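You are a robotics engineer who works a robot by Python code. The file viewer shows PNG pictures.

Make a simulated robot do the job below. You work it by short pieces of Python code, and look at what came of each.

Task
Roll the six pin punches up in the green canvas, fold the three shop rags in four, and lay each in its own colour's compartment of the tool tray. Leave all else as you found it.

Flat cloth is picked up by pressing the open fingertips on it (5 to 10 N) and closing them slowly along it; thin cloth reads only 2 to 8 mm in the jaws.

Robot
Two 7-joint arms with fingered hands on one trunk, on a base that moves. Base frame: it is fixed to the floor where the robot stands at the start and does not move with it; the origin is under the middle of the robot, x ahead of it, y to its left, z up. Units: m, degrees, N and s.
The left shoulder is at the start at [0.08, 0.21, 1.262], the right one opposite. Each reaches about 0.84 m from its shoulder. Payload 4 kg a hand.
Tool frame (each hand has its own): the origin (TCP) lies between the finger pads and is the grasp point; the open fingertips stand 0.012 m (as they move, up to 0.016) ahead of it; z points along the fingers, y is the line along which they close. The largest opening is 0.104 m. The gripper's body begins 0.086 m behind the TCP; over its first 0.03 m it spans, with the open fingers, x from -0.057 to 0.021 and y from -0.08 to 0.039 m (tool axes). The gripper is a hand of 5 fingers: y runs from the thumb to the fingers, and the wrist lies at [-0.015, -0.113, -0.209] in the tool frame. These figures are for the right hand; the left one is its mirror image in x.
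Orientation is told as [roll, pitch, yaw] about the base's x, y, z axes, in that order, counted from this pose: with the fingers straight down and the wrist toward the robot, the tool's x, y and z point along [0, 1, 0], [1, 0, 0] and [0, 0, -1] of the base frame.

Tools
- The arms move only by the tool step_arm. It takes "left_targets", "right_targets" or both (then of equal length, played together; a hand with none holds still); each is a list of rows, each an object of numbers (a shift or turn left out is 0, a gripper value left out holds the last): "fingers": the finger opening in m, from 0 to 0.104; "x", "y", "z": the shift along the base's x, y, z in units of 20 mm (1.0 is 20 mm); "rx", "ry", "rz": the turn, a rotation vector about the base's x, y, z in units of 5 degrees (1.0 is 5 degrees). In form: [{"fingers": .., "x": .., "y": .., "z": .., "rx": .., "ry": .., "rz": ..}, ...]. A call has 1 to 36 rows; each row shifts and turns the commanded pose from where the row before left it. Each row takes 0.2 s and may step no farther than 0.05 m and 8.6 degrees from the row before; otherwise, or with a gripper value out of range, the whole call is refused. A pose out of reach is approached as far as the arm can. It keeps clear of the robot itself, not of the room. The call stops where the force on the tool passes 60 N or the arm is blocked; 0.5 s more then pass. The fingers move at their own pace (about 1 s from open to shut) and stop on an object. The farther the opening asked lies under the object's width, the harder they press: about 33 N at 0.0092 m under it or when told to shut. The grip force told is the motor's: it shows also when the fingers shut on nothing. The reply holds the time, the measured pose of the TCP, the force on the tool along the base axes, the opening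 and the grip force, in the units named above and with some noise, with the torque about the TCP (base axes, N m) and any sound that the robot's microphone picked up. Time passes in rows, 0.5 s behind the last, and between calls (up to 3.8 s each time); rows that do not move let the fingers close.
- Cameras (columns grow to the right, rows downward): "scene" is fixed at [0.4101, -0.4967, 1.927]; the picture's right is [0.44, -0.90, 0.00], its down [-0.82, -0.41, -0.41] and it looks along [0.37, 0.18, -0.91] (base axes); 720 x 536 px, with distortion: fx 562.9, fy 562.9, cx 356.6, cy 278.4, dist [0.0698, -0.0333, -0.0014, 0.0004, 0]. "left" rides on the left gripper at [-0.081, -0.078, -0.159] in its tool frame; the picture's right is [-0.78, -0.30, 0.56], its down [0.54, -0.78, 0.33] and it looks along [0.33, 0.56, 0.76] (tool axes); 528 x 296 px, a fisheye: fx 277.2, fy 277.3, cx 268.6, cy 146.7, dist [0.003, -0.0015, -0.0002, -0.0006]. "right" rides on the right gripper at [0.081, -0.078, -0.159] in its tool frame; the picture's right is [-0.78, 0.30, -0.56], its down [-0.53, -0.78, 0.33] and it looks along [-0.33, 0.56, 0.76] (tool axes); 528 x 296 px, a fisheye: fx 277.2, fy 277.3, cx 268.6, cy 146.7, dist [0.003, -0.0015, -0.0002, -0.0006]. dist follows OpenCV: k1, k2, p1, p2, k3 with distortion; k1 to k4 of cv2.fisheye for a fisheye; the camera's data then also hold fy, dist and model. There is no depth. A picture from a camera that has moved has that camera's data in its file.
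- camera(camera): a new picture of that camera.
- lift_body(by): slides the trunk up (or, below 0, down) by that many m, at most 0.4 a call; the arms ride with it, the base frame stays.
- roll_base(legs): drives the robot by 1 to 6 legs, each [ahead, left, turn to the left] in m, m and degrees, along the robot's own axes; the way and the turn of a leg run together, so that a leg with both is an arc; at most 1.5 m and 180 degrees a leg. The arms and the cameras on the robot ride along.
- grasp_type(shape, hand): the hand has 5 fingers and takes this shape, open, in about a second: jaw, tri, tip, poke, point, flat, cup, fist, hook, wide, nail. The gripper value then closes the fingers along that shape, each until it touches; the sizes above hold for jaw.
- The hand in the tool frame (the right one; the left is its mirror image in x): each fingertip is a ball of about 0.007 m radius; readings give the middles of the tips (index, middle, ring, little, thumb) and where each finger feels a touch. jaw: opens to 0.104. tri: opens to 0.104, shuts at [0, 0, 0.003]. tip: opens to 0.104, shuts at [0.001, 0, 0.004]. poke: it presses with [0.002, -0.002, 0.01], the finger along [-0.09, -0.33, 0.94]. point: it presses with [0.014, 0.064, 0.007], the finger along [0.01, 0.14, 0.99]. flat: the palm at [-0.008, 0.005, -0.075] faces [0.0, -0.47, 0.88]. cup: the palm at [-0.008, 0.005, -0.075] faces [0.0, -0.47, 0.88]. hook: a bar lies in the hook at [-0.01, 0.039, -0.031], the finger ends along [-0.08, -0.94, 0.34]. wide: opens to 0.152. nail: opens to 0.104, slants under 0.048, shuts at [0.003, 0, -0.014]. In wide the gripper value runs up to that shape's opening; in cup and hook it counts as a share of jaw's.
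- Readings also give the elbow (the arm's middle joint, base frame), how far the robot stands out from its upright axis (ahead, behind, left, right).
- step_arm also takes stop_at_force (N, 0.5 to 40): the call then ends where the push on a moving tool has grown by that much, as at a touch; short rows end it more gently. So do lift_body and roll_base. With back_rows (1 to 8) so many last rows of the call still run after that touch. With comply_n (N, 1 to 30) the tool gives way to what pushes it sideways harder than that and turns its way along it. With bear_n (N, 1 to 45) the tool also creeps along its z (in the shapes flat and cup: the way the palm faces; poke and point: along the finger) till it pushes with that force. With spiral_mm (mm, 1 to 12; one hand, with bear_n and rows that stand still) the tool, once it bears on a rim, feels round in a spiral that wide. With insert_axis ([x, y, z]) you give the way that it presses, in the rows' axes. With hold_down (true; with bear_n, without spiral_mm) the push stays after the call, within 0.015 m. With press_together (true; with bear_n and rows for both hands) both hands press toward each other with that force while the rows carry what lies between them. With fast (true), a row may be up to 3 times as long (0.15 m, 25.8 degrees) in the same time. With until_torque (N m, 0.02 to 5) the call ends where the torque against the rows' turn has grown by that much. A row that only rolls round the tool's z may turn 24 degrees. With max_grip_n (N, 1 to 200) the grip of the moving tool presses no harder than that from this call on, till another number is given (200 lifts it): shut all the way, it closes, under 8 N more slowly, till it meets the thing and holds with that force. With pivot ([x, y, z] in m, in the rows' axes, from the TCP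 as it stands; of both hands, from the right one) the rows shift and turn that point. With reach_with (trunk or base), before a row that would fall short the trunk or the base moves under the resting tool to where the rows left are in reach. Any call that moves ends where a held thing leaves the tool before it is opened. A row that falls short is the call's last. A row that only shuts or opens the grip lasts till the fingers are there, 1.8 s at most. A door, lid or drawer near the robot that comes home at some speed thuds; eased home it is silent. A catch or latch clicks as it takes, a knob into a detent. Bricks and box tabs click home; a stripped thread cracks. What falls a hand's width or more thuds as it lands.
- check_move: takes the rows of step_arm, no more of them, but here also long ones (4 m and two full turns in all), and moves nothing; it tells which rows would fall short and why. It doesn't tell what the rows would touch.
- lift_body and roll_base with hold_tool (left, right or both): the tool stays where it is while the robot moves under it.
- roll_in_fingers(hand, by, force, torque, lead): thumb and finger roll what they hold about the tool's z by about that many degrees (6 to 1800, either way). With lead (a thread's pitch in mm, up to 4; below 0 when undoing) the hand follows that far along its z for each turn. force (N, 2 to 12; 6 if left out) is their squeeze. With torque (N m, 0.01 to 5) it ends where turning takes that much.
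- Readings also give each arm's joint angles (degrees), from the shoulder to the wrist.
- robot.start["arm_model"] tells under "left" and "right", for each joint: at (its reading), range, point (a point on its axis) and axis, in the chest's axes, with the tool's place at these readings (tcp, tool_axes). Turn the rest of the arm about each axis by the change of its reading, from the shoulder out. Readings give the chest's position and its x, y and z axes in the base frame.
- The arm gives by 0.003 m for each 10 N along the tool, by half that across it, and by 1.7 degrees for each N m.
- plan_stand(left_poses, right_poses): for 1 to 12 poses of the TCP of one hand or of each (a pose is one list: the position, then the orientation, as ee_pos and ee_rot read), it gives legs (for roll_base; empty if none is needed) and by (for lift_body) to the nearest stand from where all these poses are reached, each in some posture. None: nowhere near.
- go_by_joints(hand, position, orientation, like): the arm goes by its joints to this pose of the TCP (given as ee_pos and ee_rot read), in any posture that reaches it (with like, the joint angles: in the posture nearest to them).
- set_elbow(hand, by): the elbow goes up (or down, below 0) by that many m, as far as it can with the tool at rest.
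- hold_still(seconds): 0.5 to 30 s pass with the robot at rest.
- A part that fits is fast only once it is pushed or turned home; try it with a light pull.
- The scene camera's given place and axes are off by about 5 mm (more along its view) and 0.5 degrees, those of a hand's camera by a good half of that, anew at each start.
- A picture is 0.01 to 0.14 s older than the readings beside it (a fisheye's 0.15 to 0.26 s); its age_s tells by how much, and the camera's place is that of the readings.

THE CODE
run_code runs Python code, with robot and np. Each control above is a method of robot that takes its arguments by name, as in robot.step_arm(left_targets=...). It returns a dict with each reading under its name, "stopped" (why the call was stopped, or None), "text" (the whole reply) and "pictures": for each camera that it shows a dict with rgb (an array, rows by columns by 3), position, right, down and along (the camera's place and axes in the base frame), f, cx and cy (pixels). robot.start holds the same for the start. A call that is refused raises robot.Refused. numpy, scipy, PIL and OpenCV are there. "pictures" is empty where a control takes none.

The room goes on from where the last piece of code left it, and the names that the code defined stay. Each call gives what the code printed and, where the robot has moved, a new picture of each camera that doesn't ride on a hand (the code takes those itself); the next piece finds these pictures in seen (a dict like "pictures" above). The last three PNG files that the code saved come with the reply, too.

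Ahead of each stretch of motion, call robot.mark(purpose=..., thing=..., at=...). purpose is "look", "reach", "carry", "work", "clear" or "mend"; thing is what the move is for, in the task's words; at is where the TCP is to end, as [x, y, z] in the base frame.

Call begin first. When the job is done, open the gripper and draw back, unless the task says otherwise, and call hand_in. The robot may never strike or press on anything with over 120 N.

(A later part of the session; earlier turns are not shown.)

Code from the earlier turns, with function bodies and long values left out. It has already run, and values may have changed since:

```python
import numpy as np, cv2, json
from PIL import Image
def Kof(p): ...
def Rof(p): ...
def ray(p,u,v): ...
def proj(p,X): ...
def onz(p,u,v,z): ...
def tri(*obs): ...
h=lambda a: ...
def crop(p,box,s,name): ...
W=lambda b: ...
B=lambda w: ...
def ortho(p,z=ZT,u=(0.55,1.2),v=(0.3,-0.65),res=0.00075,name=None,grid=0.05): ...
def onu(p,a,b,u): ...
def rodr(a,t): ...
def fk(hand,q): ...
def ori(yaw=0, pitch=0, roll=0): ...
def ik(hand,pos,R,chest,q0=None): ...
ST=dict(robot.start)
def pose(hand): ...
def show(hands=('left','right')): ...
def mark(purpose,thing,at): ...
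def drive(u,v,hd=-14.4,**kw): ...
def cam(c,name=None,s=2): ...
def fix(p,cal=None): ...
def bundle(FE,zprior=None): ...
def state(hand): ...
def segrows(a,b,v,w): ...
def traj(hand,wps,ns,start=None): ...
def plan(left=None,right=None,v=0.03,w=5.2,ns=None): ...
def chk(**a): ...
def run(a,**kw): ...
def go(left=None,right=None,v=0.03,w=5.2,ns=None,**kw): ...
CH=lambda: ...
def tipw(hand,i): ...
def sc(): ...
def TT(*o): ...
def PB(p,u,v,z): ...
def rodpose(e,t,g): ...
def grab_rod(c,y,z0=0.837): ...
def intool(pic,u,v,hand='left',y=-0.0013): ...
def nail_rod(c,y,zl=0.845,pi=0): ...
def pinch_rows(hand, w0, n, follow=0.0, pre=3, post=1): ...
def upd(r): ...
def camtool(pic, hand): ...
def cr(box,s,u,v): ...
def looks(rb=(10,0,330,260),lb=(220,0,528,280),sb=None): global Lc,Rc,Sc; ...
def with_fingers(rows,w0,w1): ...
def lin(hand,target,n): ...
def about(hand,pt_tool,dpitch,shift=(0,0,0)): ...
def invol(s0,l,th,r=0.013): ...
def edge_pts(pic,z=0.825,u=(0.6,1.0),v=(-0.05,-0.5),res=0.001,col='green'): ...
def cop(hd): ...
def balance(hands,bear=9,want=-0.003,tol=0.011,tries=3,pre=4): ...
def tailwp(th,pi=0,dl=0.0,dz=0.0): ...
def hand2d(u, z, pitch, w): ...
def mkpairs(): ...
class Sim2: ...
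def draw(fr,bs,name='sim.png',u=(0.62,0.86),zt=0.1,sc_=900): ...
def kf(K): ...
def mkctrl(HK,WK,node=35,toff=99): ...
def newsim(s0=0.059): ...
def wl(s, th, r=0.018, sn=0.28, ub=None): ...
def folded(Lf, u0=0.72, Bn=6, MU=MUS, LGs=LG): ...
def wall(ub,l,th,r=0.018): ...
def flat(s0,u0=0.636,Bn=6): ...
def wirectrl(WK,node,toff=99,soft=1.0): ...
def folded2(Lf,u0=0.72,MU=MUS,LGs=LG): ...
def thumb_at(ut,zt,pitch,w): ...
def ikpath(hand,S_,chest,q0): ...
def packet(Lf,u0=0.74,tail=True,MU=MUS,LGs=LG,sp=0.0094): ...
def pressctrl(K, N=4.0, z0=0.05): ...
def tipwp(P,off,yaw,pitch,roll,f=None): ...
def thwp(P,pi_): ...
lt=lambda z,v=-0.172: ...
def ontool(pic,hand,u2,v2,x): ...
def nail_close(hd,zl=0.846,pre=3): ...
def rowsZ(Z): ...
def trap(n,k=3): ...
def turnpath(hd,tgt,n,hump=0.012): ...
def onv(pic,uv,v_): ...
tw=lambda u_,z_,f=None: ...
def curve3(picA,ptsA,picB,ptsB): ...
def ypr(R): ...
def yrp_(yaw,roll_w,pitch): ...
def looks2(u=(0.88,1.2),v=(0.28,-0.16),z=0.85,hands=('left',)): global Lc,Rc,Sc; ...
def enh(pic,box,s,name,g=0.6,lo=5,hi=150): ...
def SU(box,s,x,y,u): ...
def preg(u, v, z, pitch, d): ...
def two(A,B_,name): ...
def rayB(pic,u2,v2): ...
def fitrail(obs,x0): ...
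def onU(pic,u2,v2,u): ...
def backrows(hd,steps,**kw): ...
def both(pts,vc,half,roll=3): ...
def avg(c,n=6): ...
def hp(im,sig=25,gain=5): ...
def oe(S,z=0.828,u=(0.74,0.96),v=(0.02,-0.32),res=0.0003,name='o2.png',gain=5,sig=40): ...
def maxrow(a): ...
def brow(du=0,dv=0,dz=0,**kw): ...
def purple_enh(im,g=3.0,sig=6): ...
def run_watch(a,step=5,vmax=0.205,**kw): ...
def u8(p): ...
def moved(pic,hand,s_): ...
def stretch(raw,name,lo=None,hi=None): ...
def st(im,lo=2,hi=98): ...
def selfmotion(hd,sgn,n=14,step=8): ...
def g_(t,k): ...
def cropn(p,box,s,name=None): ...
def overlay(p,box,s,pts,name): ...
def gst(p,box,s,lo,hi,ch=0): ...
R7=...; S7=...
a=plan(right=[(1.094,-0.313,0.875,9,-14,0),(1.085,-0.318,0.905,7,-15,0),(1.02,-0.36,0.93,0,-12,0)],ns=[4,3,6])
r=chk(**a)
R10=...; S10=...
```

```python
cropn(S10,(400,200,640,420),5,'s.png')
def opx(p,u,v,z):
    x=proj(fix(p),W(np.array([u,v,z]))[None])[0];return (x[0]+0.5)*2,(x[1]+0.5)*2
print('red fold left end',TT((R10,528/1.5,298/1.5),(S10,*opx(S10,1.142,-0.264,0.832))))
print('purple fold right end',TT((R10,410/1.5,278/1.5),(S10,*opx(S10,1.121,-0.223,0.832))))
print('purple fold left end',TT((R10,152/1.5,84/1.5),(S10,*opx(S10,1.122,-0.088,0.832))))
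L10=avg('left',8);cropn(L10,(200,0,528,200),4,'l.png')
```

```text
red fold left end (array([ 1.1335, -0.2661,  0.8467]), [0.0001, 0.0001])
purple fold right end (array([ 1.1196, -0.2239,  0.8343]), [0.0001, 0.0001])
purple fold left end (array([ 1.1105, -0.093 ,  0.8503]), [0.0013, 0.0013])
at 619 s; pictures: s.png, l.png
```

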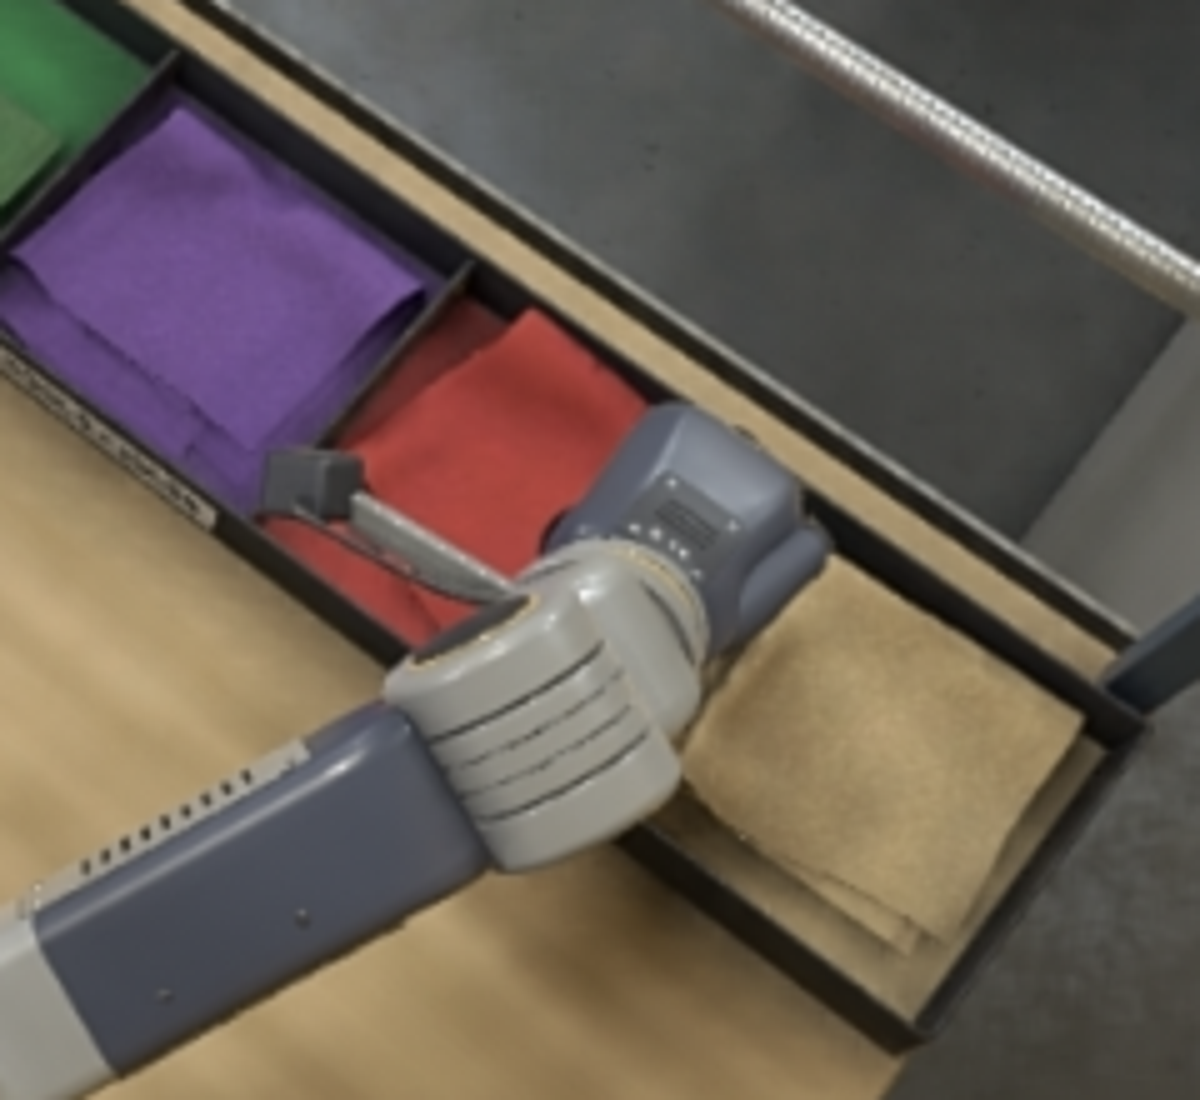

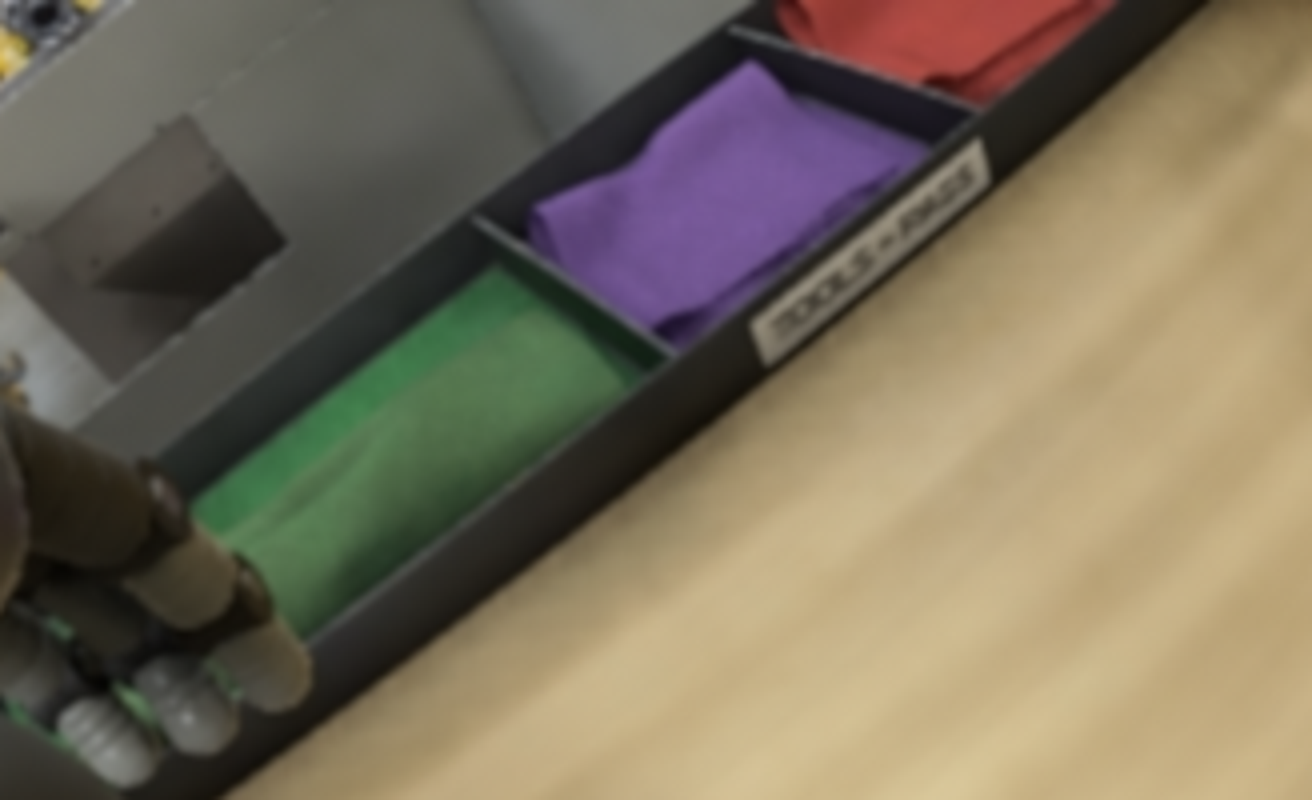

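```python
a=plan(right=[(0.84,-0.39,0.96,0,-15,0,0.05)],ns=[10])
r=chk(**a)
if 'every row' in r['text']:
    mark('clear','tool tray',(0.84,-0.39,0.96))
    run(a);show()
    S11=avg('scene',8)
    Image.fromarray(u8(S11)['rgb']).resize((1440,1072),Image.BICUBIC).save('scene.png')
    ortho(fix(u8(S11)),0.832,(0.93,1.18),(0.26,-0.58),0.0006,'s.png',0.05)
    p0=robot.start['pictures']['scene']['rgb'];Image.fromarray(p0).resize((1440,1072),Image.BICUBIC).save('start.png')
```

```text
10 rows: every row is in reach
right fingertips at the last pose, as now bent (base frame): [[0.738, -0.586, 0.963], [0.734, -0.603, 0.963], [0.729, -0.619, 0.967], [0.724, -0.633, 0.979], [0.698, -0.582, 0.953]]
  | right joints allow a turn about the tool's z of: [230.0, -220.0] | stops so far: 1
left p [0.832  0.0709 0.9565] ypr [-10.2 -15.   -4.4] F [-0.2  0.4 -0.4] M [-0.02  0.04  0.01] w 0.0363 g 0.1 q [-63  20  89 121  15 -82 -38] elb [ 0.48 -0.03  0.97]
right p [ 0.8381 -0.3897  0.9618] ypr [  0.1 -14.8   0.1] F [0.3 0.4 1.4] M [ 0.02 -0.    0.  ] w 0.0491 g 0.0 q [-39   7  56 121  10 -76 -18] elb [ 0.46 -0.32  0.95]
t 621.9 stopped None chest [ 0.3694 -0.1361  1.2457]
at 622 s; pictures: scene, scene.png, s.png, start.png
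```

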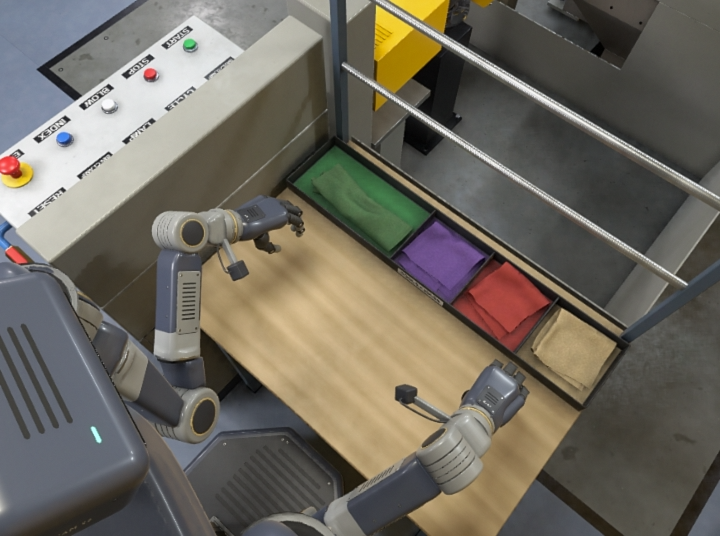

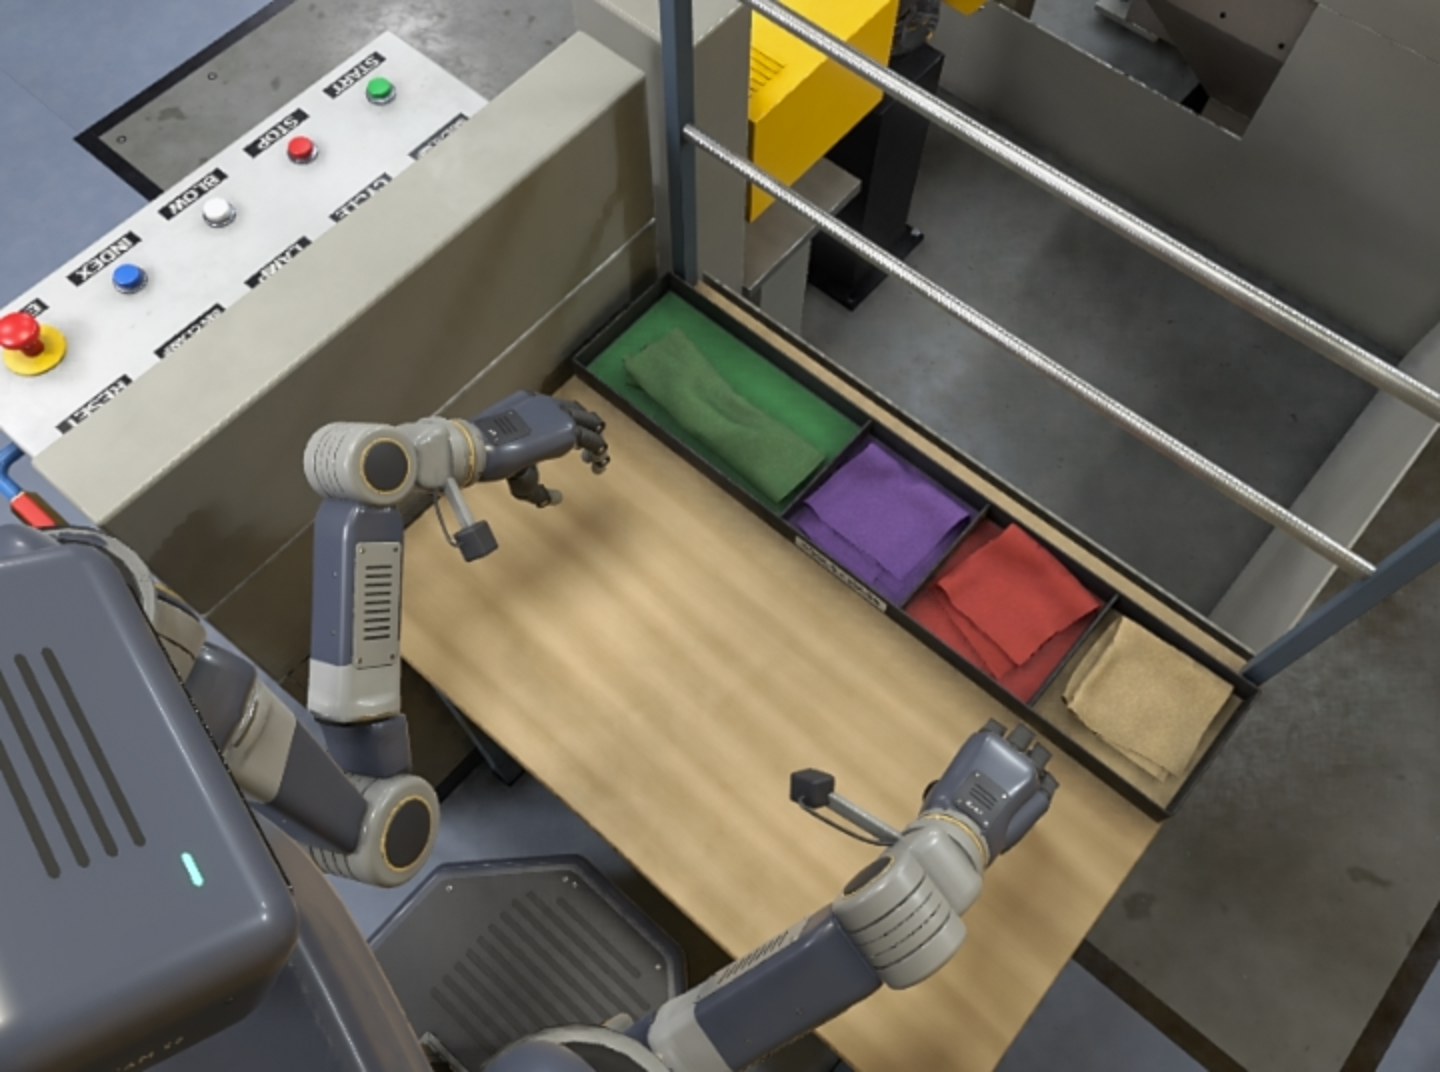

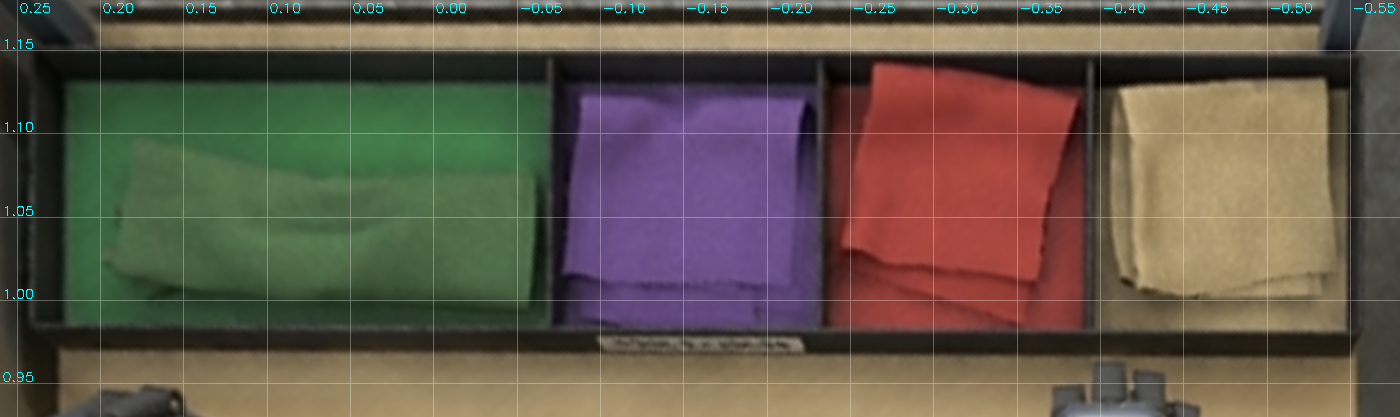

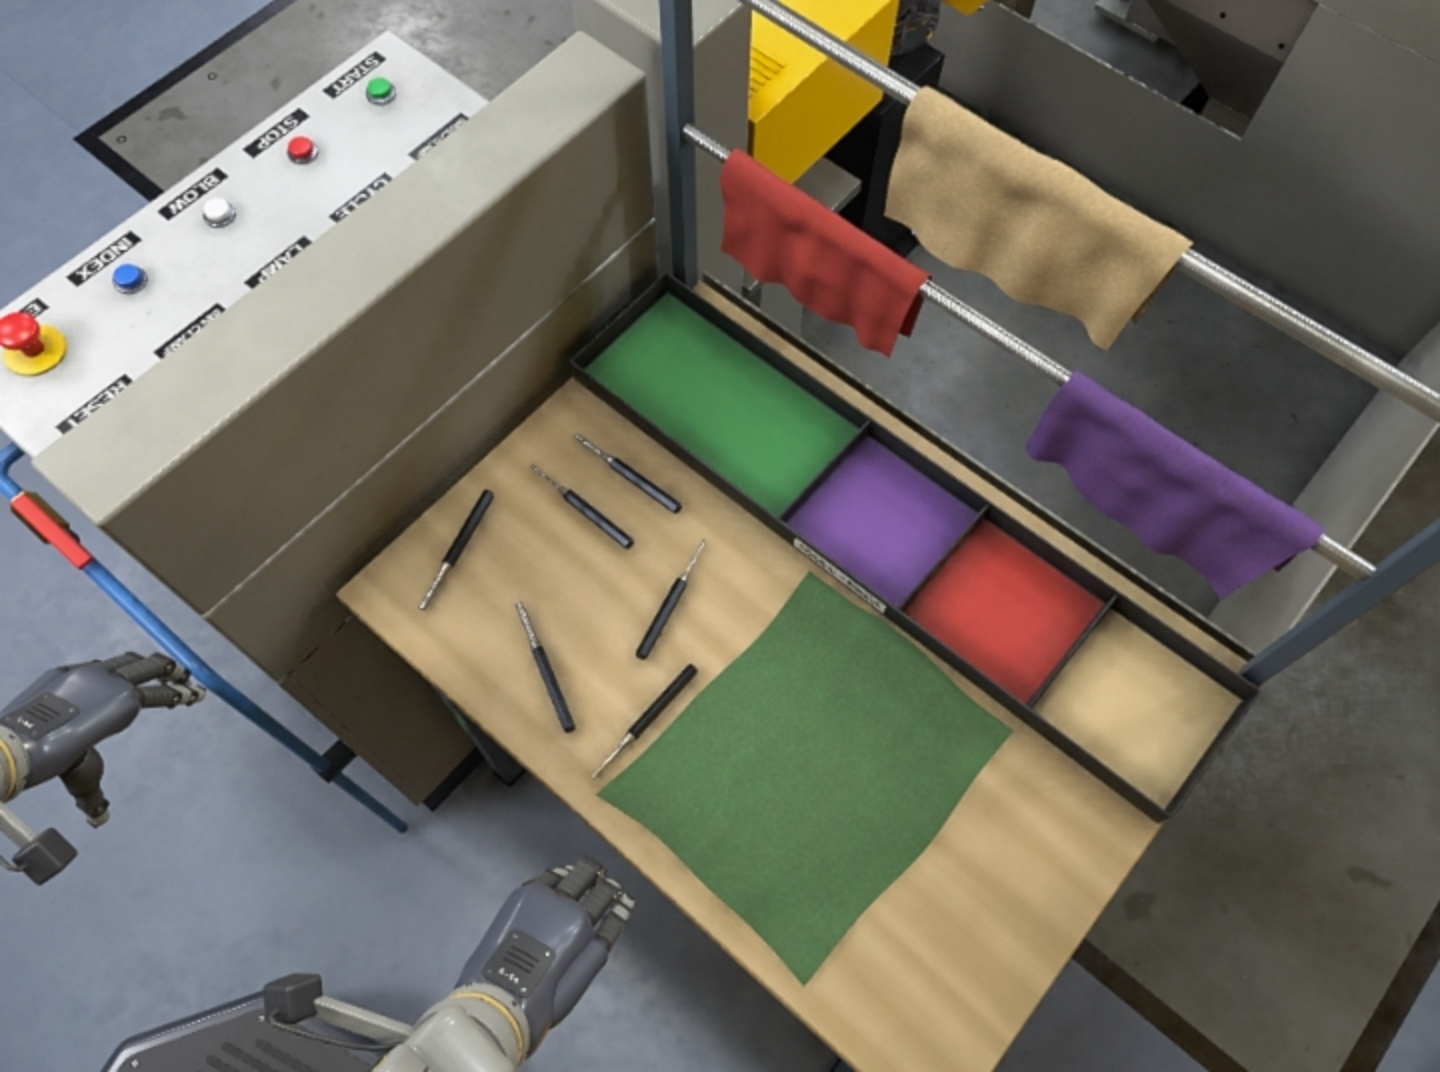

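Request:
hand_in()

```text
Handed in.
```

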